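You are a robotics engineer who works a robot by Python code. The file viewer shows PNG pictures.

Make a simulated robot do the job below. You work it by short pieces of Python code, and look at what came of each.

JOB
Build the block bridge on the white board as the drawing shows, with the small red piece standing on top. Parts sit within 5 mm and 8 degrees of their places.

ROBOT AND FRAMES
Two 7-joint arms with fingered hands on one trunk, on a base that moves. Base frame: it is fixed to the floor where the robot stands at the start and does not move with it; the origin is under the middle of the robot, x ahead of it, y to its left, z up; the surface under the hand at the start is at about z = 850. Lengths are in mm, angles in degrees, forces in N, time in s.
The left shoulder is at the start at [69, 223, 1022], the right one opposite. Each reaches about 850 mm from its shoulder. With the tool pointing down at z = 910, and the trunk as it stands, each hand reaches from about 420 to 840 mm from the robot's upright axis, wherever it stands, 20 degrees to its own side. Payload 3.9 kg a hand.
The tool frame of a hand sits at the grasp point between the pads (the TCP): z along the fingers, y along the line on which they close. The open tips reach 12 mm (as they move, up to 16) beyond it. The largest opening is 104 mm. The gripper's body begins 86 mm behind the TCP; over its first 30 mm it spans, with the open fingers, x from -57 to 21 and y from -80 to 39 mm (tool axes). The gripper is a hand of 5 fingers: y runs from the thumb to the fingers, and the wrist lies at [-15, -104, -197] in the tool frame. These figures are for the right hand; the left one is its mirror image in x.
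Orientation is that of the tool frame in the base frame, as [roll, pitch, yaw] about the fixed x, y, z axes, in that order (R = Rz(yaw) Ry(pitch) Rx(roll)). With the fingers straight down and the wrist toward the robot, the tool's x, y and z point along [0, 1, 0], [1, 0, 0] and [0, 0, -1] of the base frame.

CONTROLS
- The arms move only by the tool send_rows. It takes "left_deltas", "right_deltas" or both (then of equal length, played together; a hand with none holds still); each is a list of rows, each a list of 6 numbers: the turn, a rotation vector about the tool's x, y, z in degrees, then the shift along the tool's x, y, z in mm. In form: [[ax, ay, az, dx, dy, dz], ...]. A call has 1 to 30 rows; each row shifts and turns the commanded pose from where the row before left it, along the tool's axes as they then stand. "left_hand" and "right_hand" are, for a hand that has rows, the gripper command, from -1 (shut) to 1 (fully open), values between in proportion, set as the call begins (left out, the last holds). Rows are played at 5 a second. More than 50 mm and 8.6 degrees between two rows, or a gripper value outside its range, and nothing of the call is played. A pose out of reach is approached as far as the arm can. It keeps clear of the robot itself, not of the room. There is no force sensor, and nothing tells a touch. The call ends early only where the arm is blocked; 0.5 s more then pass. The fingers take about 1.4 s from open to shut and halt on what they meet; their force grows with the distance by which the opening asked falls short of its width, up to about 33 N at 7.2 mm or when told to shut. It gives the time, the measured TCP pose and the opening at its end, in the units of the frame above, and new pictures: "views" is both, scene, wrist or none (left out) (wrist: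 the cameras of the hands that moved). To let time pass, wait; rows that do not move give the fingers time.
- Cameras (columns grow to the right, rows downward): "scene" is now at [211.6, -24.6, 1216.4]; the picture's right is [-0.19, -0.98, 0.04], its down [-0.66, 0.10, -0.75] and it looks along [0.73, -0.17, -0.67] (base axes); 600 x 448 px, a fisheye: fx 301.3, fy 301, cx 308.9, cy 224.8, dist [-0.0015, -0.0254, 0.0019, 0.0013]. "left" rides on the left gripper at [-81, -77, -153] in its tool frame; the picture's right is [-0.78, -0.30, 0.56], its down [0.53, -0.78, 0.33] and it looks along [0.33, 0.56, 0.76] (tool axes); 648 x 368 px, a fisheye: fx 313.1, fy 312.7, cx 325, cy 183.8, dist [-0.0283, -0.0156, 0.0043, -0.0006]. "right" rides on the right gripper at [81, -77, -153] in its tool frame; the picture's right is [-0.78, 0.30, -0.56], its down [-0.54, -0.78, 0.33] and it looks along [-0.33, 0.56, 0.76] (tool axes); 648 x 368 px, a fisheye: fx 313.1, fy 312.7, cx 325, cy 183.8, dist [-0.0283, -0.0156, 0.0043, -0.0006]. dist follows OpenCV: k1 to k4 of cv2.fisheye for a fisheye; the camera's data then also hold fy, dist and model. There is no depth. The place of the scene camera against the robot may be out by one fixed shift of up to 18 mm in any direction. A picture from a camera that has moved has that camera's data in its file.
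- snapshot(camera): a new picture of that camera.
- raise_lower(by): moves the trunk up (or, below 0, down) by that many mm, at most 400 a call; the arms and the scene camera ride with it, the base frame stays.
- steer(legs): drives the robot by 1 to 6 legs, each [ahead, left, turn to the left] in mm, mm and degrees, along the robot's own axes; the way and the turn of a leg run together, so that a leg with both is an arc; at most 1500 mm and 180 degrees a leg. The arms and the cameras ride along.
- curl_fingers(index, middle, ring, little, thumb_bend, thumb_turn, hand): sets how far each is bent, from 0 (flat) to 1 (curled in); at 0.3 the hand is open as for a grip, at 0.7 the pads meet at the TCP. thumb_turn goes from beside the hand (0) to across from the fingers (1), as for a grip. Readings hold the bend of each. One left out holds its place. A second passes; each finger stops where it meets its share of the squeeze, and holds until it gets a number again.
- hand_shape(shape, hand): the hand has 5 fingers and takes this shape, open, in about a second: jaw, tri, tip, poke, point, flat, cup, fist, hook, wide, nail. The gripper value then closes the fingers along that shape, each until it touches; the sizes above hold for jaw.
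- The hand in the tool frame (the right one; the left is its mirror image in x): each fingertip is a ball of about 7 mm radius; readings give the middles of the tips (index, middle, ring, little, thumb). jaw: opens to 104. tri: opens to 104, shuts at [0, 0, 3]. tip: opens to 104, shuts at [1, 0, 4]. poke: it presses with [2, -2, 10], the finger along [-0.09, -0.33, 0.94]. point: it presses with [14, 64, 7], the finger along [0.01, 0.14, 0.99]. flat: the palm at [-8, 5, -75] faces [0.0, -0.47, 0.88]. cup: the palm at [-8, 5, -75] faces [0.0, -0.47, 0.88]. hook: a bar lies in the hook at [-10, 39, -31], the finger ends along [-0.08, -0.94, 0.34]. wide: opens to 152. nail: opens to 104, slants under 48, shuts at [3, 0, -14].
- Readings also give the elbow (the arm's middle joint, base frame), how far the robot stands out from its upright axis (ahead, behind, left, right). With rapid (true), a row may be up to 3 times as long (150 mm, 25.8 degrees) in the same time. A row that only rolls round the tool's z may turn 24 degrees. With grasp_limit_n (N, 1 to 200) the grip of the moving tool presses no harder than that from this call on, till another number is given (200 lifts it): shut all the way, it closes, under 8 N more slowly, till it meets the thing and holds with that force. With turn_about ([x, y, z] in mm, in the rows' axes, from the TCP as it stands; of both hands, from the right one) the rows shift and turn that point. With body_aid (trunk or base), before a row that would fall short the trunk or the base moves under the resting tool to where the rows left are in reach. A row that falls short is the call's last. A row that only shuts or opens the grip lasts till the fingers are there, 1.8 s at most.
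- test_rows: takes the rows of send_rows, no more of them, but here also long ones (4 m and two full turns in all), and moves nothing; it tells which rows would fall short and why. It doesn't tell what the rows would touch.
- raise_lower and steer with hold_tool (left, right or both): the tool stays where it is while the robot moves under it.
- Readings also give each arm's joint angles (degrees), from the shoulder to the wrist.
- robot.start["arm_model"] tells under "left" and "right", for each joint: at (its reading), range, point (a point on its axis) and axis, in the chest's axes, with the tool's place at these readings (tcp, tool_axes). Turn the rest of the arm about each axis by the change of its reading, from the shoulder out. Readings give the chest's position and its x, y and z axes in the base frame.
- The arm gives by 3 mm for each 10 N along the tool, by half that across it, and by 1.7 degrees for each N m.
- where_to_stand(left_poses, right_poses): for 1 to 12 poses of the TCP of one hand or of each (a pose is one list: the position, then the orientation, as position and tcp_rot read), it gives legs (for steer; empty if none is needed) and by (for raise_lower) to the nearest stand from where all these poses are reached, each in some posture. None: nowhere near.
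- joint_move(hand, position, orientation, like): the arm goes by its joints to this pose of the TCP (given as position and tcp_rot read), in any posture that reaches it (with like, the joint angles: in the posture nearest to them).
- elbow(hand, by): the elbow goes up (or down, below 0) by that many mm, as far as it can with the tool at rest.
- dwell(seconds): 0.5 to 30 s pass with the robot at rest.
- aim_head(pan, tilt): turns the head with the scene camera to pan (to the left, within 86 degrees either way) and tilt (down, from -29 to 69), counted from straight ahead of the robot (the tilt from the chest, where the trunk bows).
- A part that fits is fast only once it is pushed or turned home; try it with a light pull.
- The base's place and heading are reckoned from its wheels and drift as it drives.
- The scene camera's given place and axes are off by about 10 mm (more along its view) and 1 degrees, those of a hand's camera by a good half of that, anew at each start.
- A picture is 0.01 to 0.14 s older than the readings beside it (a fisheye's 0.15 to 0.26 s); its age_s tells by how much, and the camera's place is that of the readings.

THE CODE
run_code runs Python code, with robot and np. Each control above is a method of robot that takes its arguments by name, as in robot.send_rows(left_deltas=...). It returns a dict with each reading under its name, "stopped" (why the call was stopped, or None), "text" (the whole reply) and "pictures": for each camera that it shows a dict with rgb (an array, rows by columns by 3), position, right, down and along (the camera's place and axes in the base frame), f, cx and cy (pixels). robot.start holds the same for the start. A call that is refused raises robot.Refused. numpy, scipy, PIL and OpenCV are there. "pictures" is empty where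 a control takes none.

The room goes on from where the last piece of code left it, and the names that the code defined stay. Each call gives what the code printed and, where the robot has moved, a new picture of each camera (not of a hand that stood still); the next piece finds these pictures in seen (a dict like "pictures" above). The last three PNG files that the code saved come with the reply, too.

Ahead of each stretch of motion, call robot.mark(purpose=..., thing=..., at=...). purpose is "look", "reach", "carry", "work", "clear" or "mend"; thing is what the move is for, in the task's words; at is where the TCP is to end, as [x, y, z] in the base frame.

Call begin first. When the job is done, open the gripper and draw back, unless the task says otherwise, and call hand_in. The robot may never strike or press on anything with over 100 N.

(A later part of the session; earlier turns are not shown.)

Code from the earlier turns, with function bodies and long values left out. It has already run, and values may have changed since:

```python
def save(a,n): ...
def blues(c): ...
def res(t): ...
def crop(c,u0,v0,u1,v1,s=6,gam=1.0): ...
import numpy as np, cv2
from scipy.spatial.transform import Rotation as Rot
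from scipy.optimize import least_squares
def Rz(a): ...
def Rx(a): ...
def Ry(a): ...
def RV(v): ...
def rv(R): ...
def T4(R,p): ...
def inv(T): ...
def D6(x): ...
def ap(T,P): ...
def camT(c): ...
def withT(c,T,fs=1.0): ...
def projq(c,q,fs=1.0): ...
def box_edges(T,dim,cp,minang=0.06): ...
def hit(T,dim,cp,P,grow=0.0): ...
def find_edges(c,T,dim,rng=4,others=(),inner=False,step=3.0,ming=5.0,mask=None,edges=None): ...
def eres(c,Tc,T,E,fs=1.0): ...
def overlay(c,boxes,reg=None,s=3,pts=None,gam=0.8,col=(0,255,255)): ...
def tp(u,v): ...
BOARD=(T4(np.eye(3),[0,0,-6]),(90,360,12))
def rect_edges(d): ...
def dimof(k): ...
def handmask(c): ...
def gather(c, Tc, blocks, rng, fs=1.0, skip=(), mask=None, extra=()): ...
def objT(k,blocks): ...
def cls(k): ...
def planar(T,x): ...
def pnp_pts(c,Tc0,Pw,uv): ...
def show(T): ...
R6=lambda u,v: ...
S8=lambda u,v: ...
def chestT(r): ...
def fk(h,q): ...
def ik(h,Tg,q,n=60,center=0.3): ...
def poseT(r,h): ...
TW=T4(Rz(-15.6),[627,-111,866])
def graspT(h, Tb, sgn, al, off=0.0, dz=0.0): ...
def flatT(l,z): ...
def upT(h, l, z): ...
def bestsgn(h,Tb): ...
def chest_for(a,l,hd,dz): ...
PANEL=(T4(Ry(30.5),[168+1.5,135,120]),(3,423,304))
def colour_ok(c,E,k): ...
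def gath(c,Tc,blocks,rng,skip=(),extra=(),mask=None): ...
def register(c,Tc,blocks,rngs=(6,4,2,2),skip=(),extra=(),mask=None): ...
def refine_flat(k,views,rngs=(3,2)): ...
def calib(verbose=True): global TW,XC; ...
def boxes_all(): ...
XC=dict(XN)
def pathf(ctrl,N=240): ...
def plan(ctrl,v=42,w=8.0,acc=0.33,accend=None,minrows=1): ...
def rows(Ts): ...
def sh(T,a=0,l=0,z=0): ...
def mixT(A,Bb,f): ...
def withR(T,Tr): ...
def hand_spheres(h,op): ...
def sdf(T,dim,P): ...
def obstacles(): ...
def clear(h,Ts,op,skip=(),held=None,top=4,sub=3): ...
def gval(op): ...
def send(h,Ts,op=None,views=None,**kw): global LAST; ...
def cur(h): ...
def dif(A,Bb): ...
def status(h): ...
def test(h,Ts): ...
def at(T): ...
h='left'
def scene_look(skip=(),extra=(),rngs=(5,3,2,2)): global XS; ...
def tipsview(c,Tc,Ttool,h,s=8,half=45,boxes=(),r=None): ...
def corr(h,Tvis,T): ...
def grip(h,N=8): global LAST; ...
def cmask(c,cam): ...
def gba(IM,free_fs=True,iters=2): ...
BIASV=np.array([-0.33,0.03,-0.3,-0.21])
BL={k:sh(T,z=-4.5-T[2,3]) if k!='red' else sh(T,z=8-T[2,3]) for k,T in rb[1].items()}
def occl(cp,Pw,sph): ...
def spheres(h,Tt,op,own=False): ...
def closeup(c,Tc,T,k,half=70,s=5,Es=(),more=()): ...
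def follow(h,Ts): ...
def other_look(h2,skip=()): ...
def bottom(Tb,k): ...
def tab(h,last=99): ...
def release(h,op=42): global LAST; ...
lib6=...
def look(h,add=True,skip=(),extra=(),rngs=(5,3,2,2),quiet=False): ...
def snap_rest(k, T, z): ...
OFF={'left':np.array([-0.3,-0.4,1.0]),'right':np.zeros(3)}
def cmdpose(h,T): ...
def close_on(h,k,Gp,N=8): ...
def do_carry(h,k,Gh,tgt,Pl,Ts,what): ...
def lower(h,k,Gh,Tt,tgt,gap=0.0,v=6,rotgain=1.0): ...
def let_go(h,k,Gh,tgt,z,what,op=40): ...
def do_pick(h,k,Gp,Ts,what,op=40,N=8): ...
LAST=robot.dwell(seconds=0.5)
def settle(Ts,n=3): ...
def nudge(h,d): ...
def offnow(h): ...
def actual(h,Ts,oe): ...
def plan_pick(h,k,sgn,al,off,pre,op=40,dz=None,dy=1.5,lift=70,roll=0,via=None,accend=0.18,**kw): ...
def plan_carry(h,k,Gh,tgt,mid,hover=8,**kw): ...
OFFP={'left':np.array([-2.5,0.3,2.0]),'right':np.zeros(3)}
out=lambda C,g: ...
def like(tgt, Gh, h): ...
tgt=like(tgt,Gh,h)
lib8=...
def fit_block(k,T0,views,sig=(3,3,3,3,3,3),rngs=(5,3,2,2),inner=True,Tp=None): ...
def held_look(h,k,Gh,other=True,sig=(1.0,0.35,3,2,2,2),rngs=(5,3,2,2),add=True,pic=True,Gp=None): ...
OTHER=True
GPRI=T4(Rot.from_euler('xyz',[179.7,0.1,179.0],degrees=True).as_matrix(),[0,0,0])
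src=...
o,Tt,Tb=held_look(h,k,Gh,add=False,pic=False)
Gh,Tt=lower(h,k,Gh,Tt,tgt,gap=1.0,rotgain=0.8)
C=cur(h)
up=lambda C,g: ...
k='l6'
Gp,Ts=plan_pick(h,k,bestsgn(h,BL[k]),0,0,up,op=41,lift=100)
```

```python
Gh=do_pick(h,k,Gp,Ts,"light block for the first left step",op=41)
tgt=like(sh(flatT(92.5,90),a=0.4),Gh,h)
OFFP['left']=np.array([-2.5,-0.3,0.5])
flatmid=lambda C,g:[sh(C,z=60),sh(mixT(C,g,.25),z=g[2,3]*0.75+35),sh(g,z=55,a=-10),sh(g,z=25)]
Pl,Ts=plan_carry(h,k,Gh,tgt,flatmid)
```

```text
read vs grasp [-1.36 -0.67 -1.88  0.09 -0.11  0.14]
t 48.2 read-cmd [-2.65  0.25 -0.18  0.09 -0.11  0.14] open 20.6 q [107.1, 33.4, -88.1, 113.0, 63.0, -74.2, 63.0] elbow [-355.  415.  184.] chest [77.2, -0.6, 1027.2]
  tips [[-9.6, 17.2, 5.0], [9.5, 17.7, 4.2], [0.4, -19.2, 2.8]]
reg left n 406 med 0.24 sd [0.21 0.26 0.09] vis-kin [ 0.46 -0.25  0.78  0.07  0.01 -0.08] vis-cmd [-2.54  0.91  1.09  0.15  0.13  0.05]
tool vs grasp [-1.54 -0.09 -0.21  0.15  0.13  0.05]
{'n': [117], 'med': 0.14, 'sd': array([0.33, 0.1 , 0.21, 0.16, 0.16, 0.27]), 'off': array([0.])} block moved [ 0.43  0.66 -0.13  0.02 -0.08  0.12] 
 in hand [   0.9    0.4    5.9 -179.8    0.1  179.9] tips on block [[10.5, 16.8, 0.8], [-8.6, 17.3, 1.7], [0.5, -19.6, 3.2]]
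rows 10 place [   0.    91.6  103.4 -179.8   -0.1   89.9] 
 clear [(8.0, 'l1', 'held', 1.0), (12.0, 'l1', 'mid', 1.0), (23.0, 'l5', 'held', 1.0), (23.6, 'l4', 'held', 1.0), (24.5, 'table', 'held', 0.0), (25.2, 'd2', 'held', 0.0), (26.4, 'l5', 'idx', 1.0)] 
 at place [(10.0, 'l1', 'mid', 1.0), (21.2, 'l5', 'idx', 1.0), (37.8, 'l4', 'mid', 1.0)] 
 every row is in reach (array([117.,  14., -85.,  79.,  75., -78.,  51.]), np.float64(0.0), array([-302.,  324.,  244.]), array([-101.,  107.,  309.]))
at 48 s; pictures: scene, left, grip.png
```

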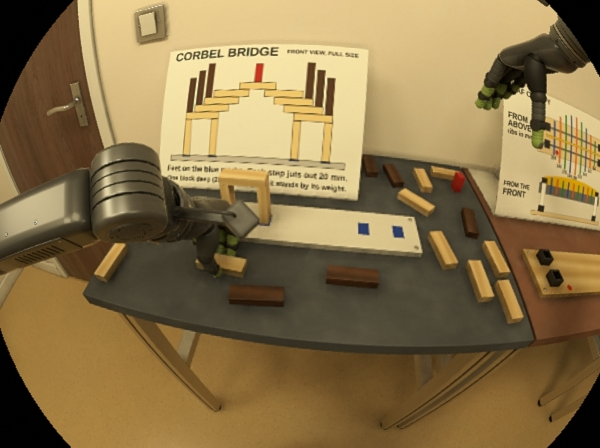

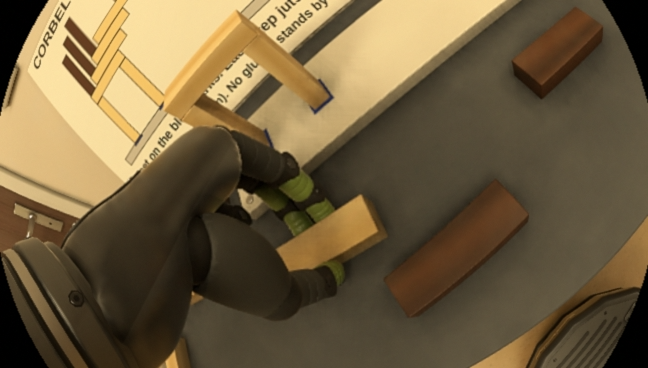

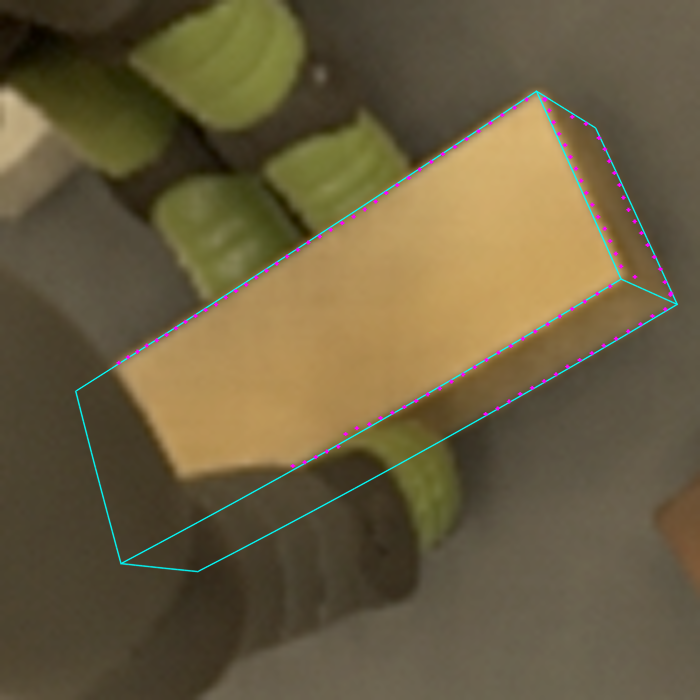

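```python
Gh,Tt=do_carry(h,k,Gh,tgt,Pl,Ts,"first left step"); print(show(Gh))
```

```text
t 50.9 read-cmd [ 0.48  0.56  0.6   0.09 -0.11 -0.05] open 20.5 q [116.3, 14.4, -82.8, 79.6, 73.2, -79.3, 50.9] elbow [-303.  324.  237.] chest [77.3, -1.1, 1027.8]
  tips [[-7.5, 15.8, 4.0], [9.3, 15.2, 3.9], [0.4, -19.2, 2.8]]
reg left n 374 med 0.18 sd [0.56 0.3  0.35] vis-kin [-0.35 -0.13  0.41 -0.13 -0.02 -0.06] vis-cmd [-1.1   0.8   1.97  0.05  0.02 -0.2 ]
held {'n': [121, 50, 57], 'med': 0.12, 'sd': array([0.49, 0.28, 0.23, 0.41, 0.42, 0.47]), 'off': array([0.7, 0.2, 0.3])} moved in hand [-0.29 -0.01  0.43  0.26 -0.29  0.35]
block vs target [ 1.12  1.1   9.9   0.31 -0.27  0.15] (array([ 1.55, 93.64, 99.9 ]), array([ 99.64,  99.75, 100.04, 100.16]))
[   0.9    0.1    5.5 -179.5   -0.2  179.6]
at 51 s; pictures: scene, left, held.png
```

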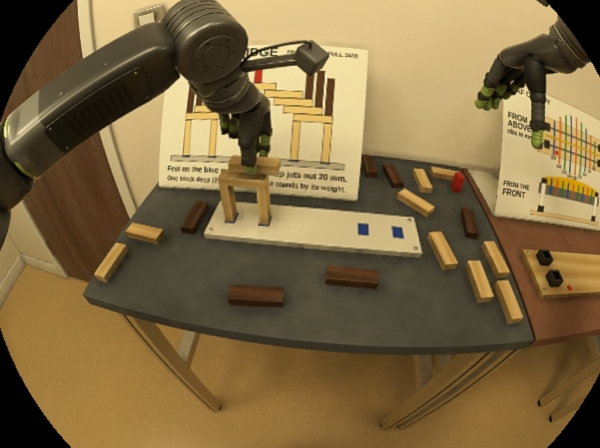

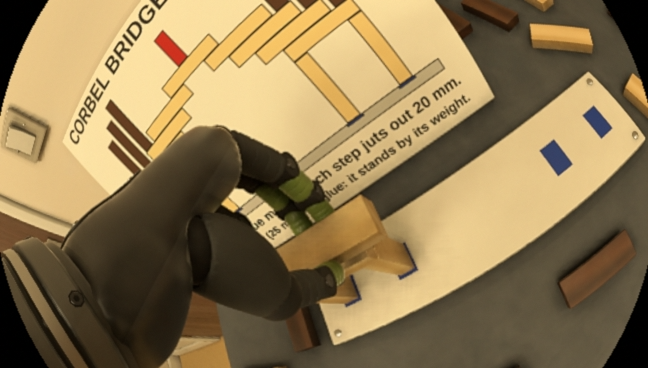

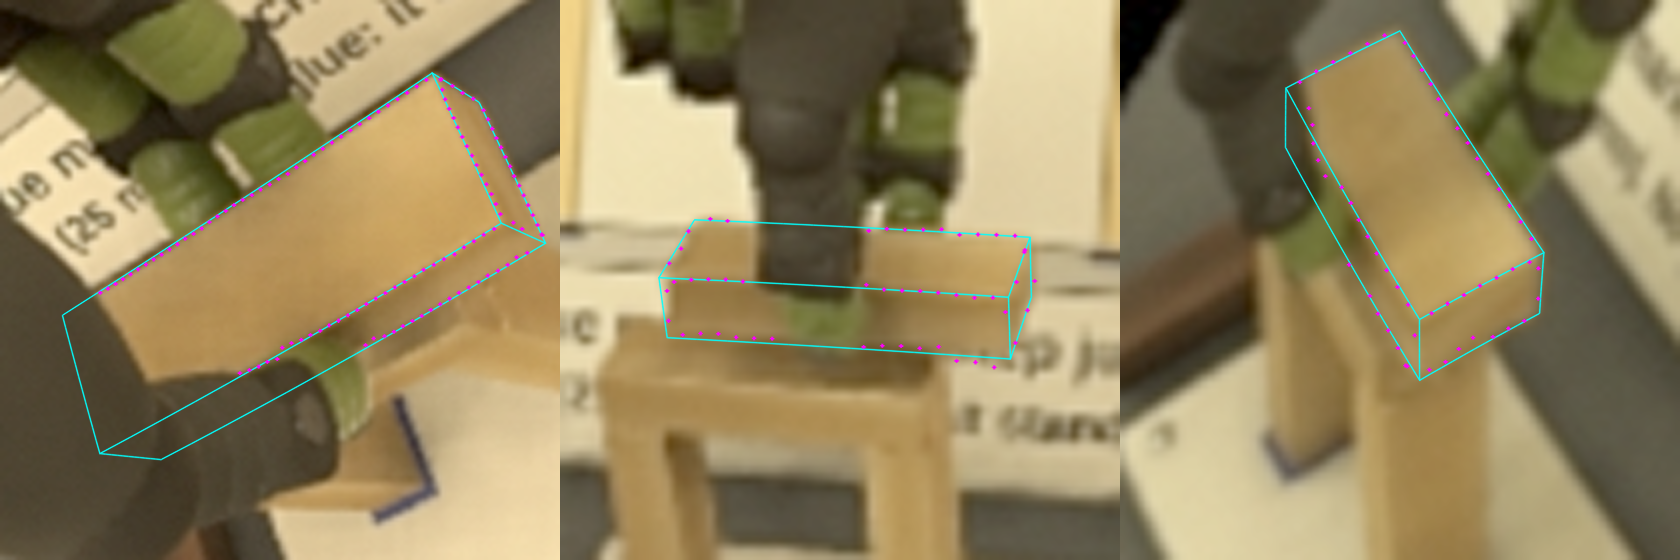

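```python
Gh,Tt=lower(h,k,Gh,Tt,tgt,gap=0.4,rotgain=0.7)
```

```text
t 52.4 read-cmd [-1.07 -0.76  2.59  0.31 -0.3   0.06] open 19.6 q [115.6, 14.7, -84.0, 80.6, 72.8, -78.1, 52.0] elbow [-303.  328.  241.] chest [76.0, -2.1, 1030.0]
  tips [[-7.5, 15.8, 4.0], [9.8, 16.6, 4.9], [1.8, -19.1, 3.0]]
reg left n 342 med 0.16 sd [0.54 0.3  0.34] vis-kin [-0.76 -0.77 -0.19 -0.08 -0.05 -0.  ] vis-cmd [-0.36  1.22  1.15  0.22 -0.08 -0.14]
held {'n': [114, 48, 58], 'med': 0.2, 'sd': array([0.52, 0.31, 0.25, 0.45, 0.44, 0.54]), 'off': array([0.4, 0.3, 0.2])} moved in hand [-0.54 -0.08  0.63 -0.57  0.74 -1.14]
block vs target [ 0.2   0.36  0.22 -0.31  0.56 -1.03] (array([ 0.53, 92.82, 90.22]), array([89.89, 90.13, 90.3 , 90.55]))
at 52 s; pictures: scene, left, held.png
```

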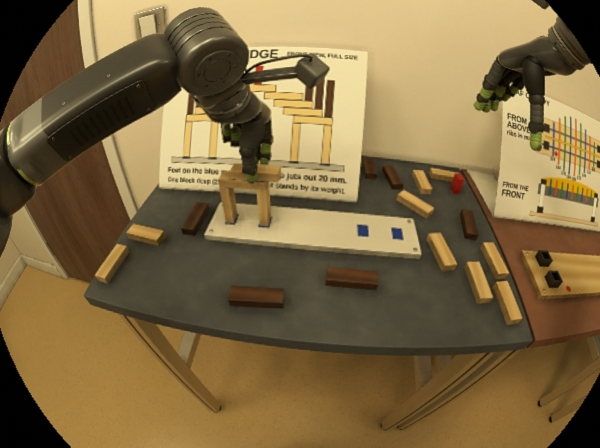

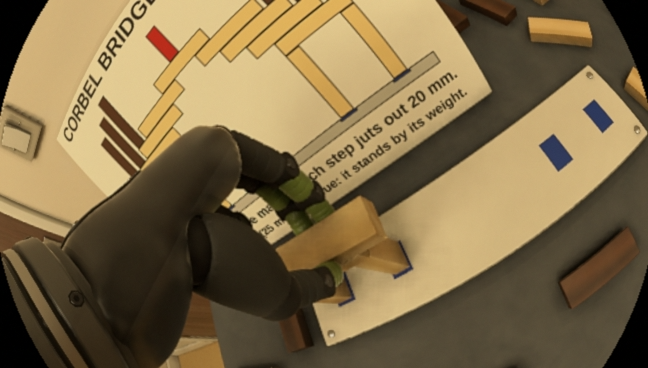

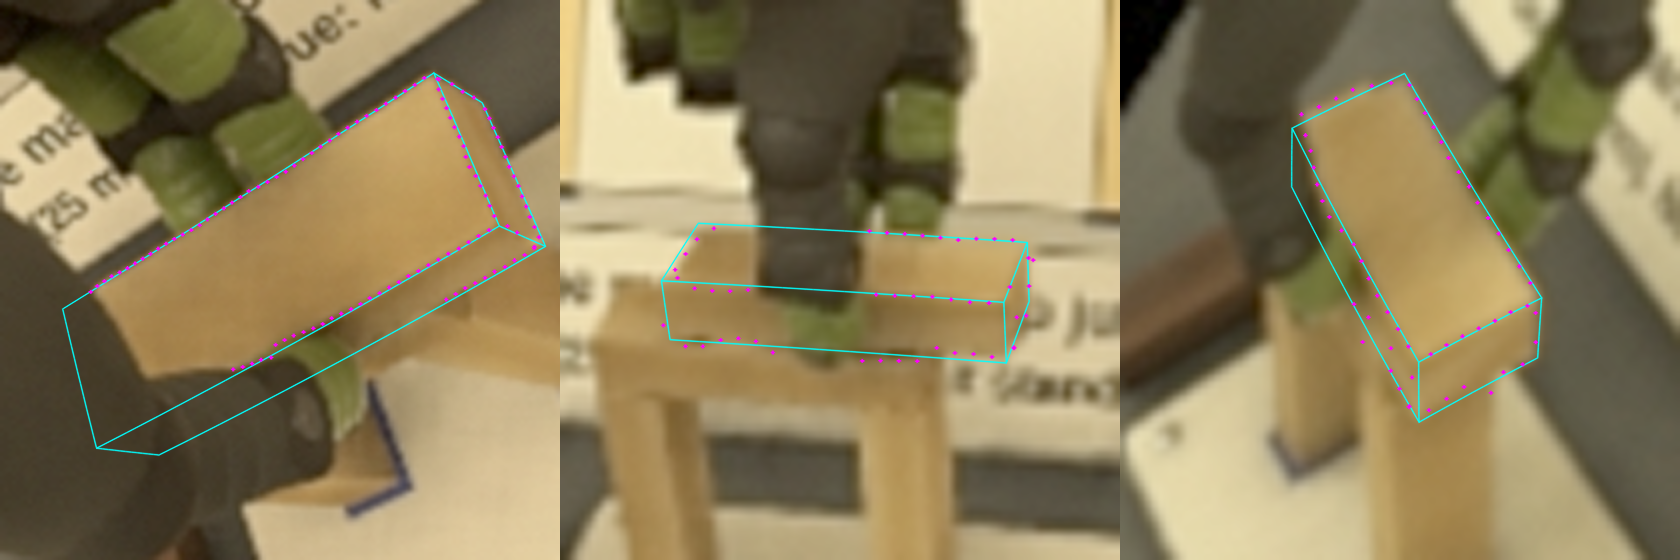

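```python
let_go(h,k,Gh,tgt,90,"first left step",op=42)
k='l3'
Gp,Ts=plan_pick(h,k,1,0,-8,up,op=41,lift=100)
```

```text
t 54.1 read-cmd [-0.97 -0.74  2.59  0.31 -0.3   0.06] open 40.3 q [115.6, 14.7, -84.0, 80.6, 72.8, -78.1, 52.0] elbow [-303.  328.  241.] chest [76.0, -2.1, 1030.0]
  tips [[-9.2, 28.2, 4.2], [7.8, 27.9, 3.3], [-0.7, -29.2, 3.2]]
reg left n 342 med 0.16 sd [0.54 0.3  0.33] vis-kin [-1.01 -0.73  0.1  -0.11 -0.04 -0.01] vis-cmd [-0.46  1.3   1.53  0.19 -0.06 -0.14]
held {'n': [126, 43, 57], 'med': 0.1, 'sd': array([0.5 , 0.28, 0.2 , 0.43, 0.42, 0.51]), 'off': array([0.4, 0.2, 0.1])} moved in hand [-0.01 -0.3  -1.3   0.31 -0.82 -0.64]
FREE block vs target [ 0.08  0.13 -0.71 -0.02 -0.24 -1.67] (array([ 0.51, 92.63, 89.29]), array([89.23, 89.25, 89.34, 89.35]))
l3 rows 18 grasp [-124.4  325.5    1.5  180.     0.    -4. ] 
 clear [(3.0, 'table', 'idx', 1.0), (5.5, 'l3', 'thumb', 1.0), (6.6, 'l6', 'thumb', 0.0), (10.4, 'l1', 'thumb', 0.0), (21.4, 'l5', 'idx', 0.0), (32.3, 'l2', 'lit', 1.0)] 
 every row is in reach (array([ 99.,  43., -77.,  68., 121., -95., -81.]), np.float64(0.0), array([-400.,  451.,  152.]), array([-101.,  428.,  197.]))
at 54 s; pictures: scene, left, held.png
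```

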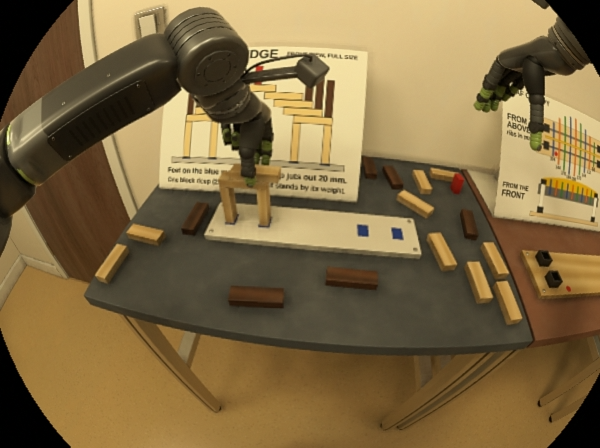

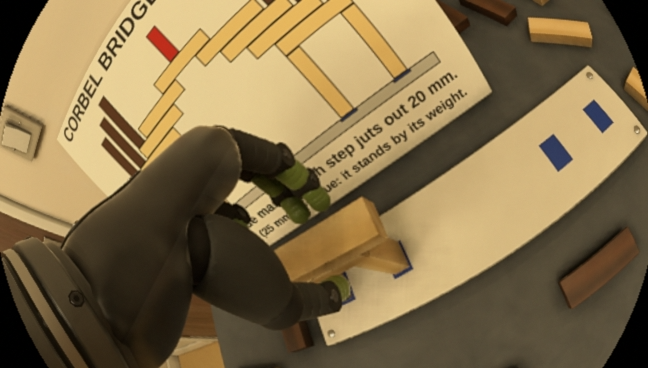

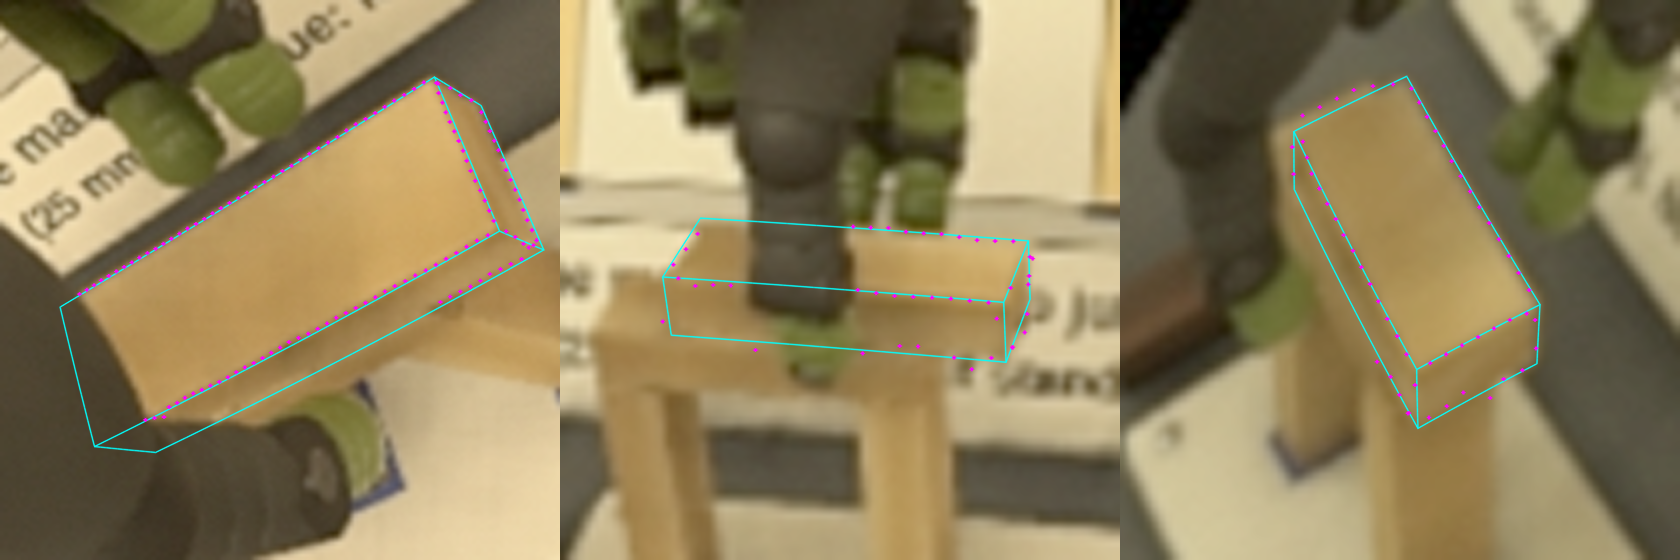

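```python
Gh=do_pick(h,k,Gp,Ts,"light block for the second left step",op=41)
tgt=like(sh(flatT(72.5,105),a=0.3,z=-0.7),Gh,h)
OFFP['left']=np.array([-1.5,0.3,1.0])
Pl,Ts=plan_carry(h,k,Gh,tgt,flatmid)
```

```text
read vs grasp [-0.68 -1.03 -1.28  0.09 -0.21 -0.03]
t 59.4 read-cmd [-1.48 -0.39  0.13  0.08 -0.31 -0.03] open 19.0 q [93.1, 42.5, -65.8, 69.4, 114.3, -98.8, -78.0] elbow [-401.  451.  125.] chest [76.1, -0.1, 1028.8]
  tips [[-9.3, 14.9, 4.4], [9.3, 17.6, 4.8], [0.0, -20.2, 2.3]]
reg left n 252 med 0.13 sd [0.37 0.36 0.4 ] vis-kin [ 0.73  0.17 -0.27  0.07  0.22 -0.12] vis-cmd [-1.63  1.55 -0.22  0.22 -0.03  0.03]
tool vs grasp [-0.63  0.55 -1.52  0.22 -0.03  0.03]
{'n': [135], 'med': 0.12, 'sd': array([0.33, 0.1 , 0.17, 0.11, 0.15, 0.26]), 'off': array([0.])} block moved [-0.73  1.25 -0.36 -0.07 -0.01 -1.17] 
 in hand [  -8.1   -2.2    4.8 -179.7   -0.  -178.8] tips on block [[0.8, 17.1, 0.4], [-17.9, 19.4, -0.1], [-7.8, -18.2, 2.6]]
rows 17 place [   2.3   80.7  116.6 -179.7    0.    91.2] 
 clear [(7.3, 'l6', 'held', 1.0), (10.4, 'l6', 'thumb', 1.0), (22.3, 'l1', 'held', 1.0), (25.1, 'l1', 'thumb', 1.0), (28.3, 'table', 'held', 0.0), (30.2, 'table', 'mid', 0.0), (30.5, 'l2', 'held', 0.0)] 
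 at place [(7.7, 'l6', 'thumb', 1.0), (19.7, 'l1', 'thumb', 1.0), (34.0, 'l5', 'thumb', 1.0)] 
 every row is in reach (array([121.,  12., -89.,  76.,  78., -76.,  53.]), np.float64(0.0), array([-304.,  311.,  266.]), array([-100.,   93.,  321.]))
at 59 s; pictures: scene, left, grip.png
```

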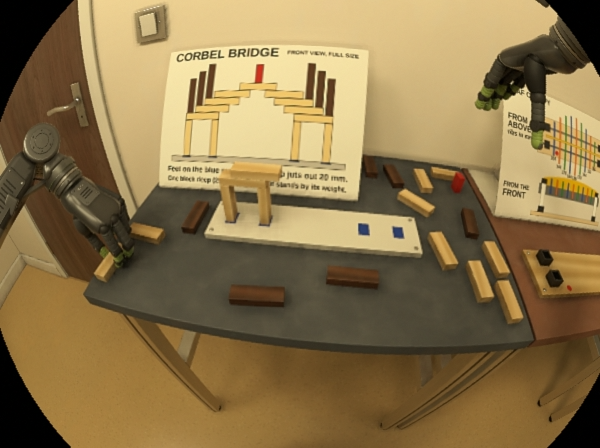

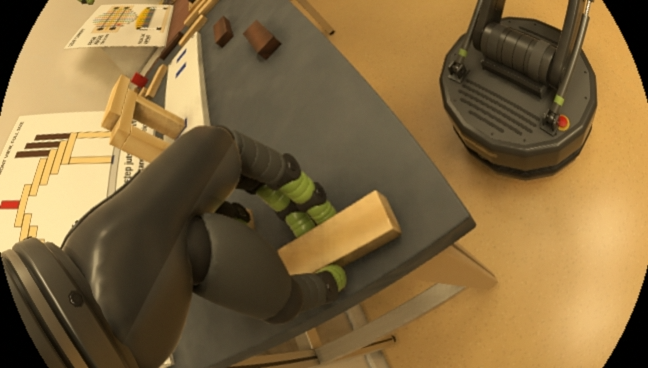

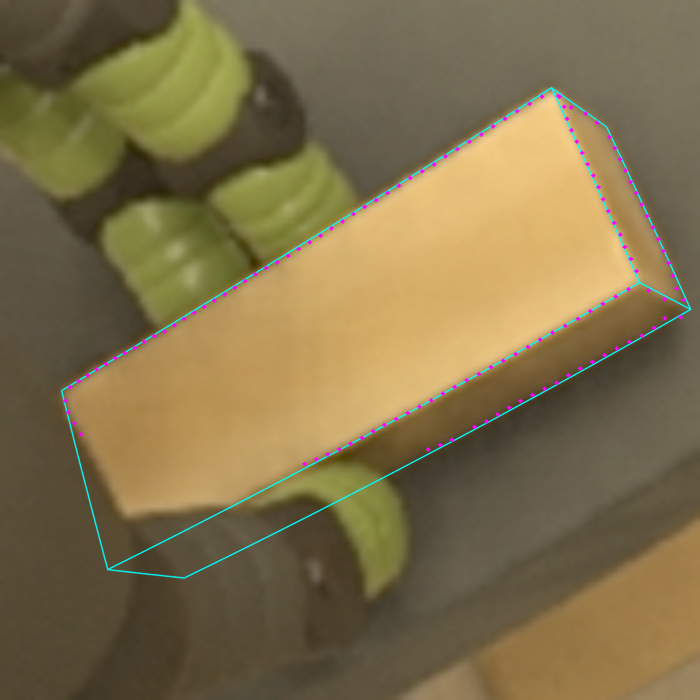

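```python
Gh,Tt=do_carry(h,k,Gh,tgt,Pl,Ts,"second left step"); print(show(Gh))
```

```text
t 63.5 read-cmd [-0.15 -2.7  -1.01  0.31 -0.19 -0.22] open 19.0 q [120.0, 12.2, -85.4, 77.8, 75.9, -78.9, 53.0] elbow [-300.  315.  254.] chest [77.6, -2.0, 1027.3]
  tips [[-9.3, 14.9, 4.4], [9.1, 15.9, 3.9], [0.0, -20.2, 2.3]]
reg left n 411 med 0.20 sd [0.5  0.29 0.34] vis-kin [-0.31 -0.96  0.25 -0.15 -0.12 -0.11] vis-cmd [-2.35 -0.07  0.03  0.12 -0.16 -0.41]
held {'n': [138, 52, 63], 'med': 0.18, 'sd': array([0.46, 0.27, 0.2 , 0.41, 0.4 , 0.44]), 'off': array([0.8, 0.4, 0.2])} moved in hand [ 1.29 -0.18 -0.18  0.32 -0.32 -1.6 ]
block vs target [ 0.39 -0.52  6.83  0.44 -0.49 -2.01] (array([  0.76,  72.04, 111.13]), array([110.73, 110.94, 111.32, 111.53]))
[  -8.3   -0.9    5.  -179.4   -0.3 -177.2]
at 64 s; pictures: scene, left, held.png
```

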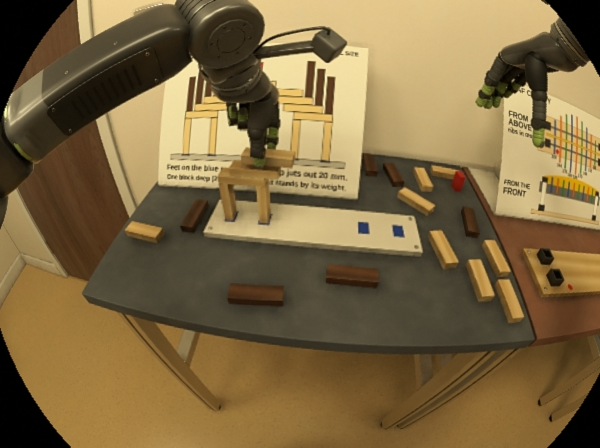

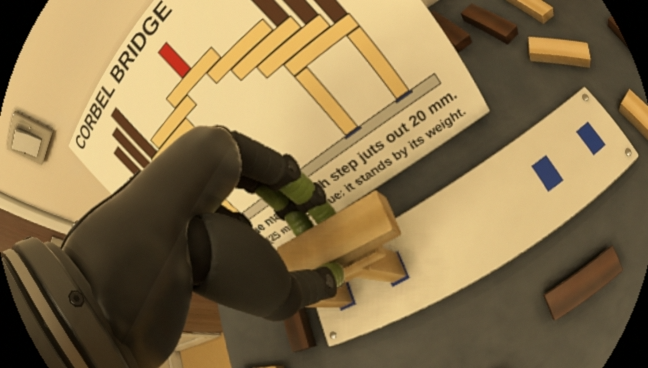

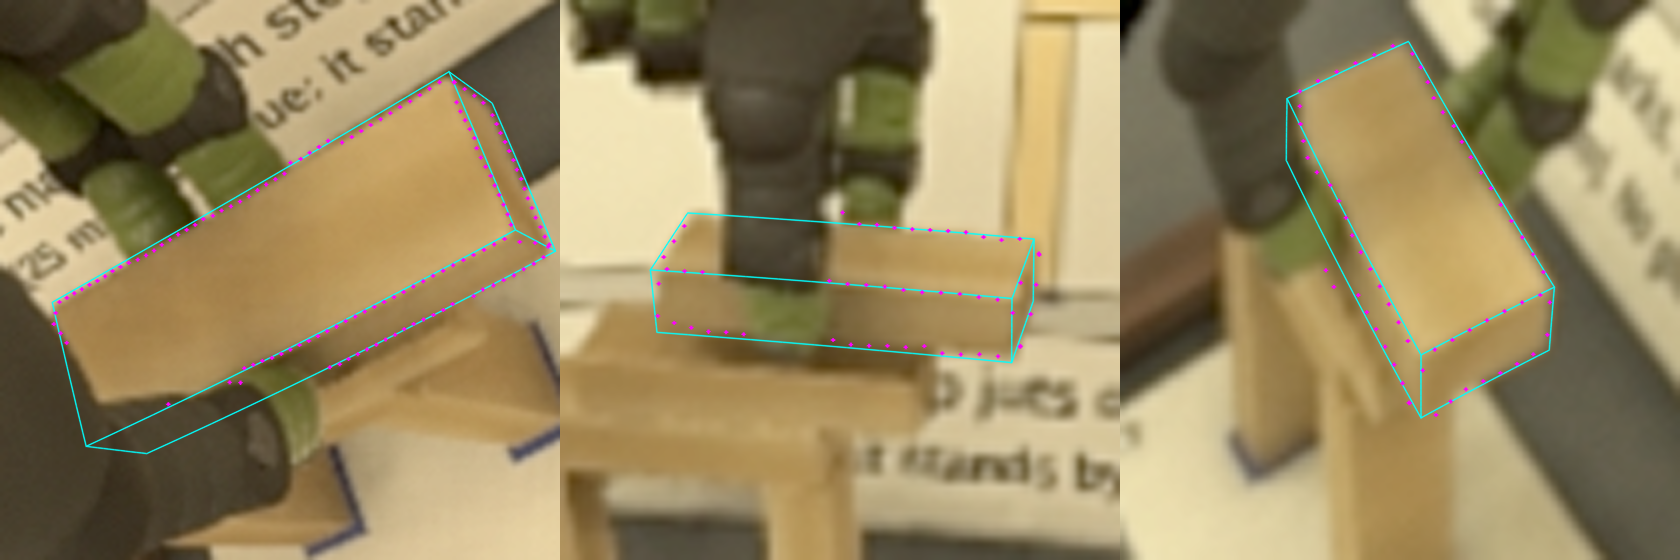

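```python
MEAN={'left':np.array([-1.1,0.8,1.0]),'right':np.zeros(3)}
def lower(h,k,Gh,Tt,tgt,gap=0.0,v=6,rotgain=0.8,relax=0.5):
    Tb=Tt@Gh; t2=T4(RV(rv(tgt[:3,:3]@Tb[:3,:3].T)*rotgain)@Tb[:3,:3],tgt[:3,3]); C=cur(h)
    pr=(MEAN[h]-(Tt[:3,3]-C[:3,3]))*relax; pr[2]=min(pr[2],0)
    g=sh(corr(h,Tt,sh(t2,z=gap)@inv(Gh)),*(-pr)); dzz=C[2,3]-g[2,3]
    Ts=plan([C,sh(g,z=max(dzz,0)*0.75),sh(g,z=max(dzz,0)*0.4),g],v=v,acc=0.6,accend=0.25,minrows=2)
    send(h,settle(Ts)); status(h)
    o,Tt,Tb=held_look(h,k,Gh); print('block vs target',dif(tgt,Tb),bottom(Tb,k))
    return inv(Tt)@Tb,Tt
Gh,Tt=lower(h,k,Gh,Tt,tgt,gap=0.2)
```

```text
t 65.0 read-cmd [-1.69 -0.39 -0.02  0.14 -0.09 -0.13] open 19.0 q [119.4, 12.4, -85.7, 78.4, 75.6, -79.5, 55.1] elbow [-300.  313.  255.] chest [77.6, -1.9, 1027.3]
  tips [[-9.3, 14.9, 4.4], [9.1, 15.9, 3.9], [0.0, -20.2, 2.3]]
reg left n 407 med 0.20 sd [0.48 0.27 0.29] vis-kin [-0.22 -0.37 -1.28 -0.12 -0.12 -0.15] vis-cmd [-2.42  0.86 -0.54  0.02  0.08 -0.34]
held {'n': [126, 45, 55], 'med': 0.14, 'sd': array([0.52, 0.28, 0.21, 0.4 , 0.43, 0.48]), 'off': array([0.4, 0.2, 0.1])} moved in hand [-0.4   0.09 -0.14 -0.15  0.07  0.16]
block vs target [-1.11  0.58 -0.49 -0.16  0.22 -0.17] (array([ -0.83,  73.06, 103.81]), array([103.66, 103.76, 103.87, 103.97]))
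at 65 s; pictures: scene, left, held.png
```

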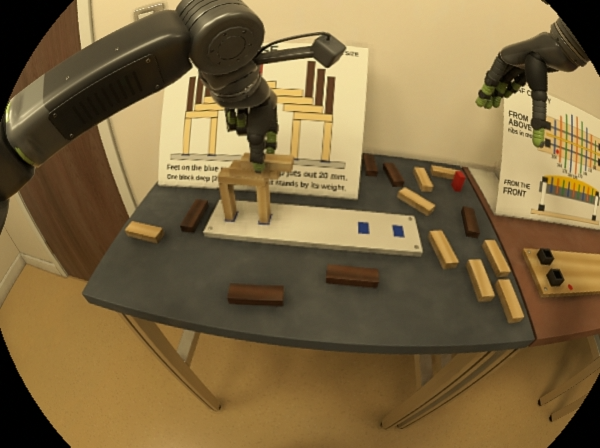

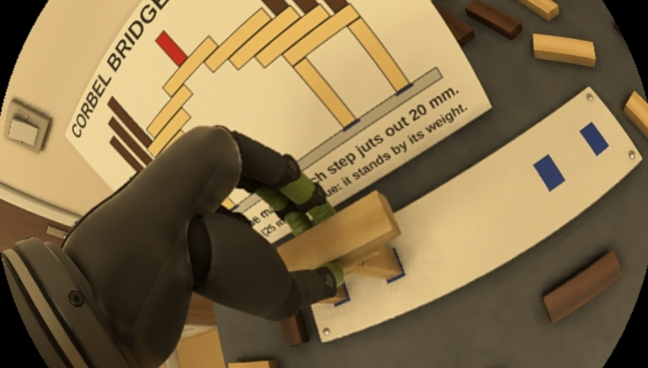

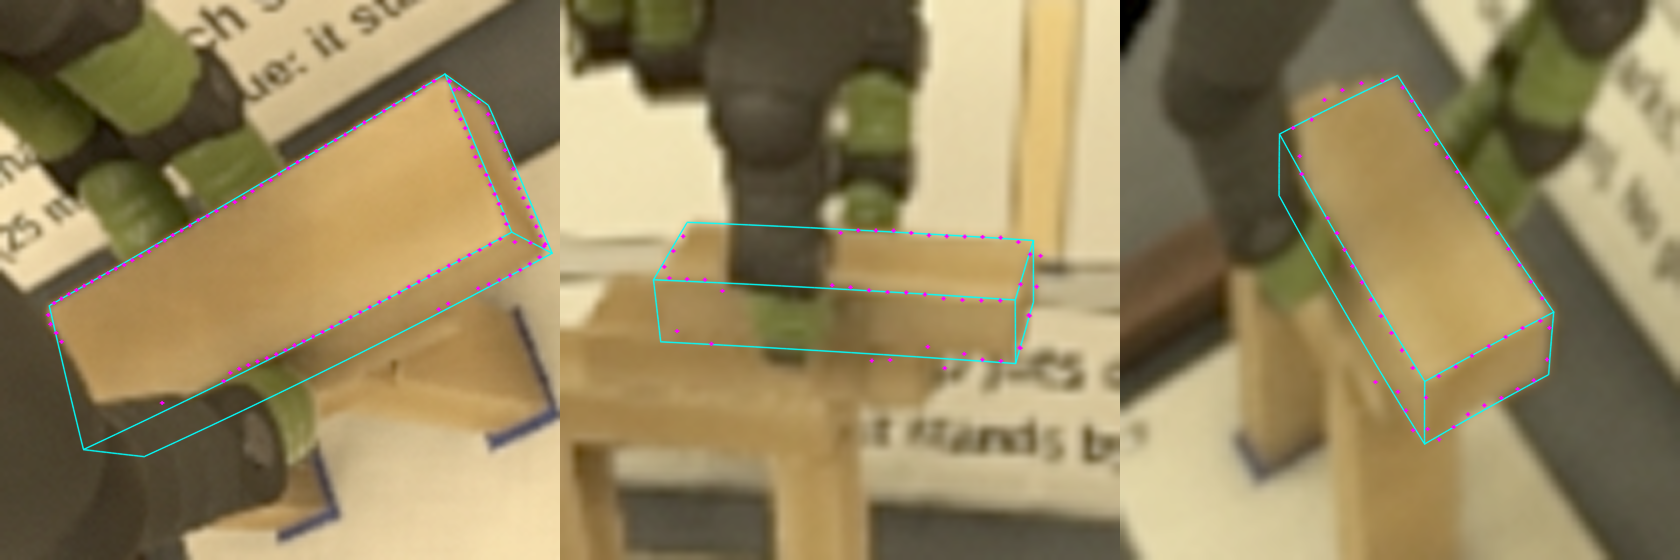

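```python
let_go(h,k,Gh,tgt,105,"second left step",op=42)
def plan_hover(h,k,Gp,pre,op,hover=17,via=None,**kw):
    g=sh(Gp,*(-OFF[h])); C=cur(h); hv=sh(g,z=hover)
    Ts=plan([C]+pre(C,g)+(via(g) if via else [sh(g,z=90),sh(g,z=45)])+[hv],**kw); Ta=actual(h,Ts,OFF[h])
    print(k,'rows',len(Ts)-1,'grasp',show(Gp),'\n clear',clear(h,Ta,op,top=5),'\n down',clear(h,[sh(Gp,z=hover),Gp],op,top=5),'\n',test(h,Ts),follow(h,Ts))
    return Ts
k='d1'
Gp=graspT(h,BL[k],1,12,14,7.5)@T4(np.eye(3),[0,-0.7,0])
Ts=plan_hover(h,k,Gp,lambda C,g:[sh(C,z=35),sh(mixT(C,g,.45),z=85,l=20)],34,via=lambda g:[sh(g,z=100,l=15),sh(g,z=45,l=3)])
```

```text
t 66.8 read-cmd [-1.69 -0.39  0.08  0.14 -0.09 -0.13] open 40.6 q [119.4, 12.4, -85.7, 78.4, 75.6, -79.5, 55.1] elbow [-300.  313.  255.] chest [77.6, -2.0, 1027.3]
  tips [[-9.4, 28.6, 3.8], [9.1, 28.1, 3.9], [-0.5, -28.4, 2.9]]
reg left n 406 med 0.19 sd [0.46 0.26 0.29] vis-kin [-0.12 -0.24 -1.25 -0.14 -0.11 -0.15] vis-cmd [-2.35  0.92 -0.4   0.01  0.08 -0.33]
held {'n': [145, 46, 63], 'med': 0.11, 'sd': array([0.46, 0.26, 0.17, 0.39, 0.39, 0.44]), 'off': array([0.4, 0.2, 0.1])} moved in hand [-0.06 -0.02 -0.08  0.05 -0.63 -0.2 ]
FREE block vs target [-1.09  0.62 -0.43 -0.12 -0.41 -0.36] (array([ -0.74,  73.1 , 103.87]), array([103.71, 103.86, 103.89, 104.04]))
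d1 rows 17 grasp [-15.3 213.9   3.  180.  -12.   -0.7] 
 clear [(2.5, 'l3', 'thumb', 0.04), (6.2, 'l6', 'mid', 0.0), (9.1, 'd1', 'idx', 1.0), (10.9, 'board', 'idx', 1.0), (17.1, 'l4', 'mid', 1.0)] 
 down [(1.0, 'board', 'idx', 1.0), (2.9, 'table', 'idx', 1.0), (3.8, 'd1', 'idx', 1.0), (17.1, 'l4', 'mid', 1.0), (20.5, 'l1', 'midK', 0.0)] 
 every row is in reach (array([ 98.,  26., -69.,  61., 109., -83., -76.]), np.float64(0.0), array([-326.,  384.,  143.]), array([-39., 318., 215.]))
at 67 s; pictures: scene, left, held.png
```

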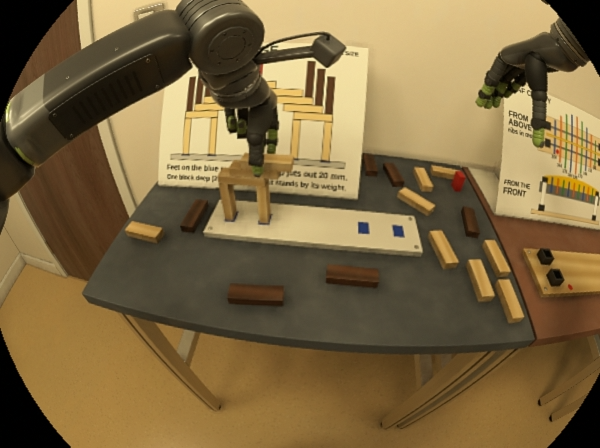

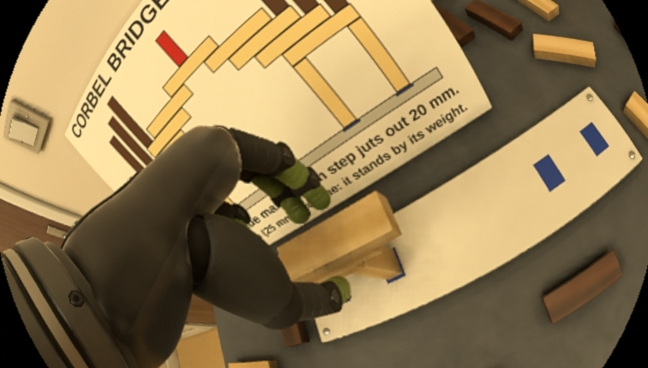

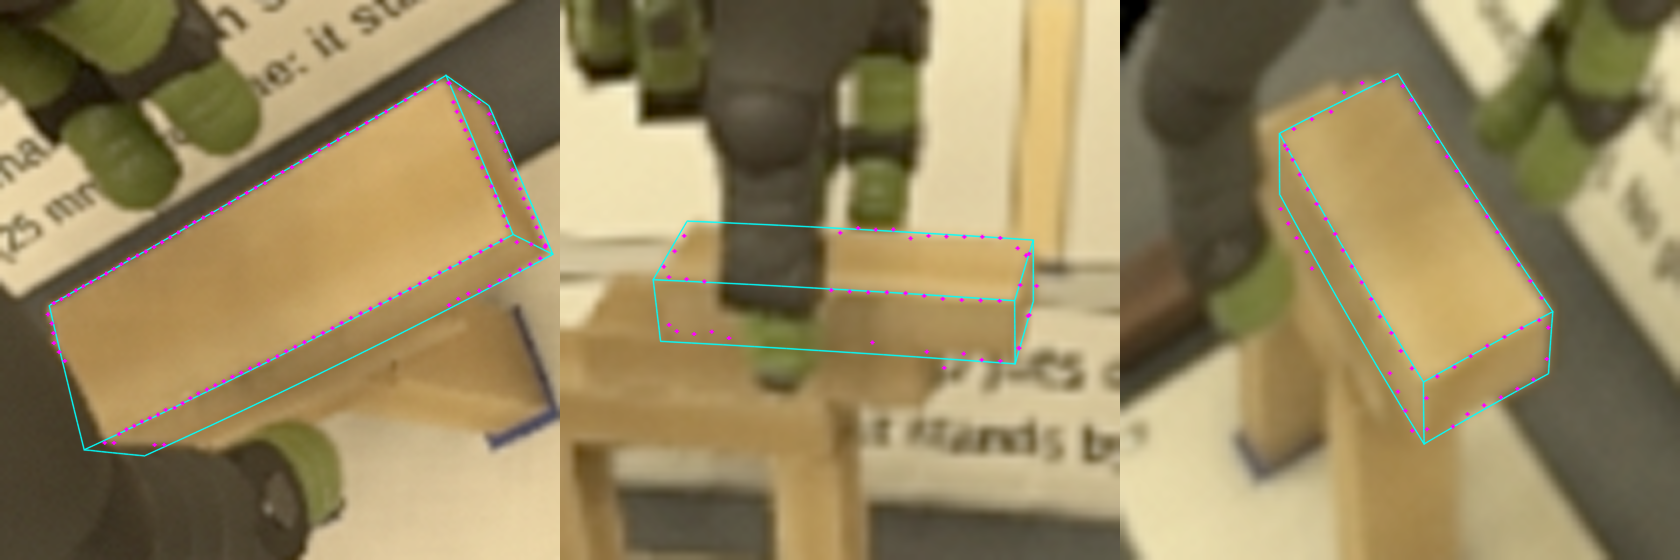

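```python
for kk,z in [('l1',74.7),('l6',89.4),('l3',104.1)]: BL[kk]=snap_rest(kk,BL[kk],z)
Ts=plan_hover(h,k,Gp,lambda C,g:[sh(C,z=35),sh(mixT(C,g,.45),z=85,l=20)],41,via=lambda g:[sh(g,z=100,l=15),sh(g,z=45,l=3)])
robot.mark(purpose="reach",thing="dark block for the left top counterweight",at=at(Gp))
send(h,settle(Ts)); status(h)
o=look(h); Tt=o['Tc']@inv(XC[h]); print(dif(Gp,Tt))
sc,Tsc=scene_look()
T_,n=refine_flat(k,[(o['c'],o['Tc']),(sc,Tsc)]); print(dif(BL[k],T_),n)
save(overlay(withT(o['c'],o['Tc']),boxes_all(),None,2),'a.png')
```

```text
d1 rows 17 grasp [-15.3 213.9   3.  180.  -12.   -0.7] 
 clear [(6.0, 'l3', 'thumb', 0.02), (9.3, 'board', 'idx', 1.0), (9.4, 'l6', 'mid', 0.0), (11.6, 'd1', 'idx', 1.0), (15.4, 'l4', 'mid', 1.0)] 
 down [(-0.6, 'board', 'idx', 1.0), (2.9, 'table', 'idx', 1.0), (7.3, 'd1', 'idx', 1.0), (15.4, 'l4', 'mid', 1.0), (19.3, 'l1', 'midK', 0.0)] 
 every row is in reach (array([ 98.,  26., -69.,  61., 109., -83., -76.]), np.float64(0.0), array([-326.,  384.,  143.]), array([-39., 318., 215.]))
t 71.0 read-cmd [ 0.31 -0.19  2.02 -0.2  -0.2  -0.05] open 40.6 q [97.6, 25.9, -68.4, 61.0, 109.1, -83.3, -75.6] elbow [-328.  386.  147.] chest [77.4, 0.2, 1029.9]
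  tips [[-9.4, 28.6, 3.8], [9.1, 28.1, 3.9], [-0.5, -28.4, 2.9]]
reg left n 369 med 0.22 sd [0.15 0.2  0.16] vis-kin [ 0.85 -0.36  0.09 -0.14  0.11 -0.19] vis-cmd [ 0.68  0.52  0.32 -0.03 -0.07 -0.38]
[ 1.68 -0.48 16.02 -0.03 -0.07 -0.38]
[ 0.3  -0.    0.    0.    0.   -0.13] 79
at 71 s; pictures: scene, left, a.png
```

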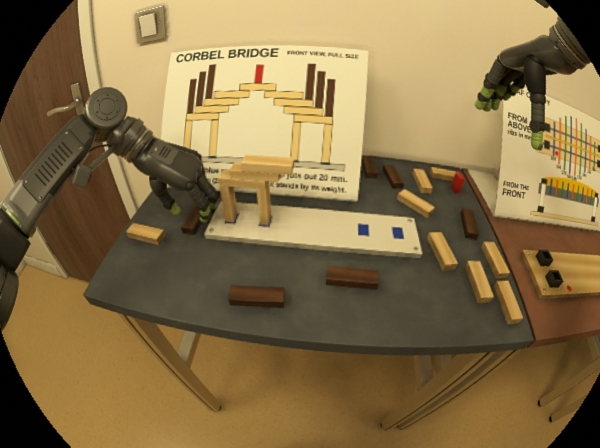

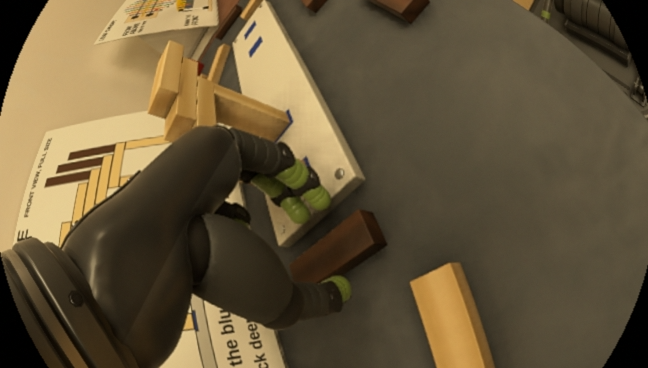

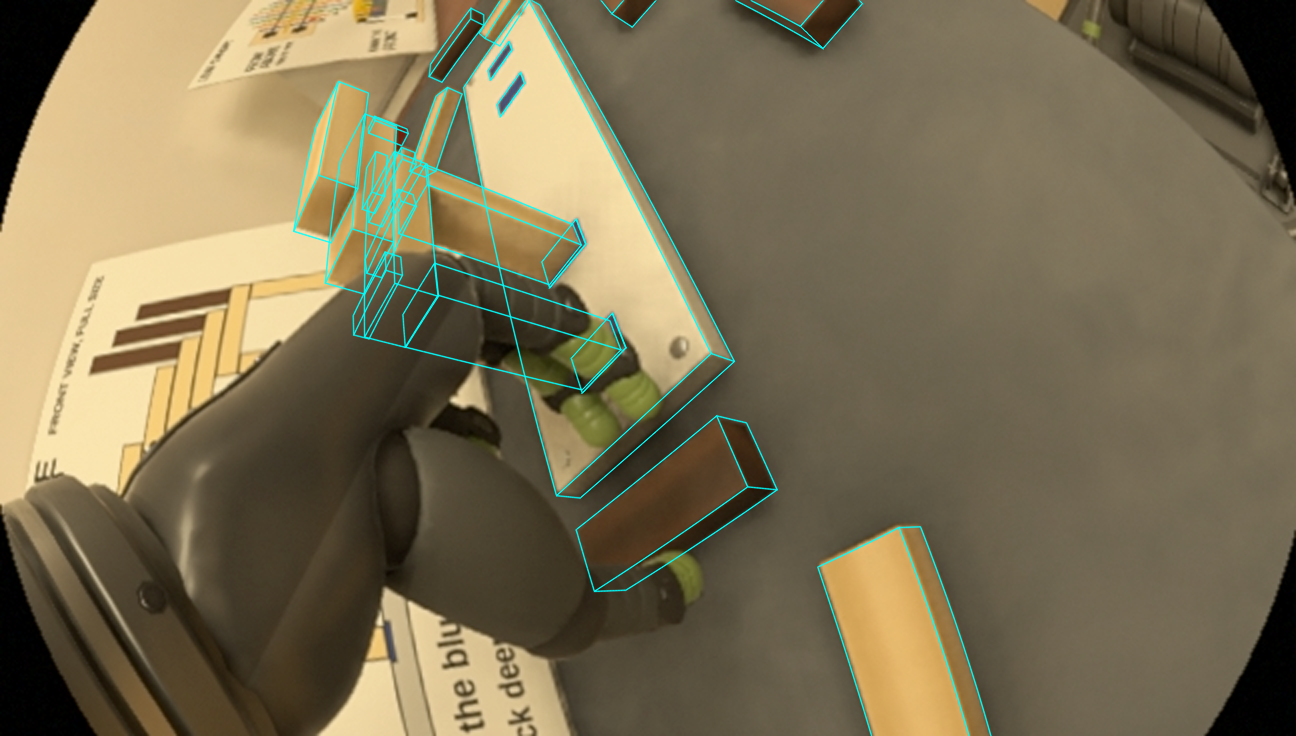

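```python
def descend_grip(h,k,Gp,Tt,op,N=8,via=None):
    g=corr(h,Tt,Gp); C=cur(h); dzz=C[2,3]-g[2,3]
    Ts=plan([C]+(via(C,g) if via else [sh(g,z=dzz*0.75),sh(g,z=dzz*0.4)])+[g],v=10,acc=0.5,accend=0.3)
    send(h,Ts,op=op if op and abs(op-LAST[h+'_opening'])>2.5 else None); status(h)
    return close_on(h,k,Gp,N)
Gh=descend_grip(h,k,Gp,Tt,34)
tgt=upT(h,102.5,118.9)
OFFP['left']=np.array([-2.0,0.3,1.5])
upmid=lambda C,g:[sh(C,z=50,l=6),sh(mixT(C,g,.15),z=100,l=25),sh(mixT(C,g,.7),z=95,l=35),sh(g,z=45,l=14),sh(g,z=25)]
Pl,Ts=plan_carry(h,k,Gh,tgt,upmid)
```

```text
t 72.2 read-cmd [-0.69  0.04  2.14 -0.13 -0.27 -0.01] open 34.9 q [95.7, 26.8, -68.5, 62.8, 108.2, -81.7, -75.2] elbow [-333.  389.  134.] chest [77.5, 0.1, 1029.8]
  tips [[-9.4, 24.0, 3.9], [9.7, 23.2, 3.4], [0.6, -25.7, 2.7]]
t 73.4 read-cmd [-0.6   0.07  2.24 -0.13 -0.27 -0.01] open 22.6 q [95.7, 26.8, -68.5, 62.8, 108.2, -81.7, -75.2] elbow [-333.  389.  134.] chest [77.5, 0.2, 1029.8]
  tips [[-8.7, 16.7, 3.8], [8.8, 17.4, 2.9], [-0.2, -19.7, 2.6]]
reg left n 306 med 0.22 sd [0.18 0.21 0.2 ] vis-kin [ 2.06 -0.26 -0.27 -0.15  0.23 -0.26] vis-cmd [-0.35  1.57  1.06 -0.03 -0.02 -0.14]
tool vs grasp [-1.03  1.05  0.74  0.01  0.05  0.24]
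{'n': [86], 'med': 0.2, 'sd': array([0.36, 0.1 , 0.32, 0.22, 0.22, 0.29]), 'off': array([0.])} block moved [ 0.75  2.56 -0.17  0.05 -0.03 -0.6 ] 
 in hand [  13.7   -0.8   11.5 -179.9   11.9 -179.1] tips on block [[23.2, 17.8, 2.9], [6.3, 18.3, 7.4], [15.7, -18.7, 5.8]]
rows 20 place [   1.   110.9  172.1 -176.    78.1   94. ] 
 clear [(7.8, 'l3', 'held', 1.0), (22.5, 'l6', 'held', 1.0), (23.7, 'l4', 'mid', 0.0), (24.0, 'l1', 'mid', 0.0), (26.3, 'board', 'idx', 0.0), (28.0, 'table', 'held', 0.0), (30.4, 'board', 'held', 0.0)] 
 at place [(36.2, 'l6', 'lit', 1.0), (39.0, 'l3', 'mid', 1.0), (42.5, 'l1', 'lit', 1.0)] 
 every row is in reach (array([ 89.,  34., -60.,  82., 117., -39.,  44.]), np.float64(0.0), array([-364.,  419.,  105.]), array([-101.,  307.,  206.]))
at 73 s; pictures: scene, left, grip.png
```

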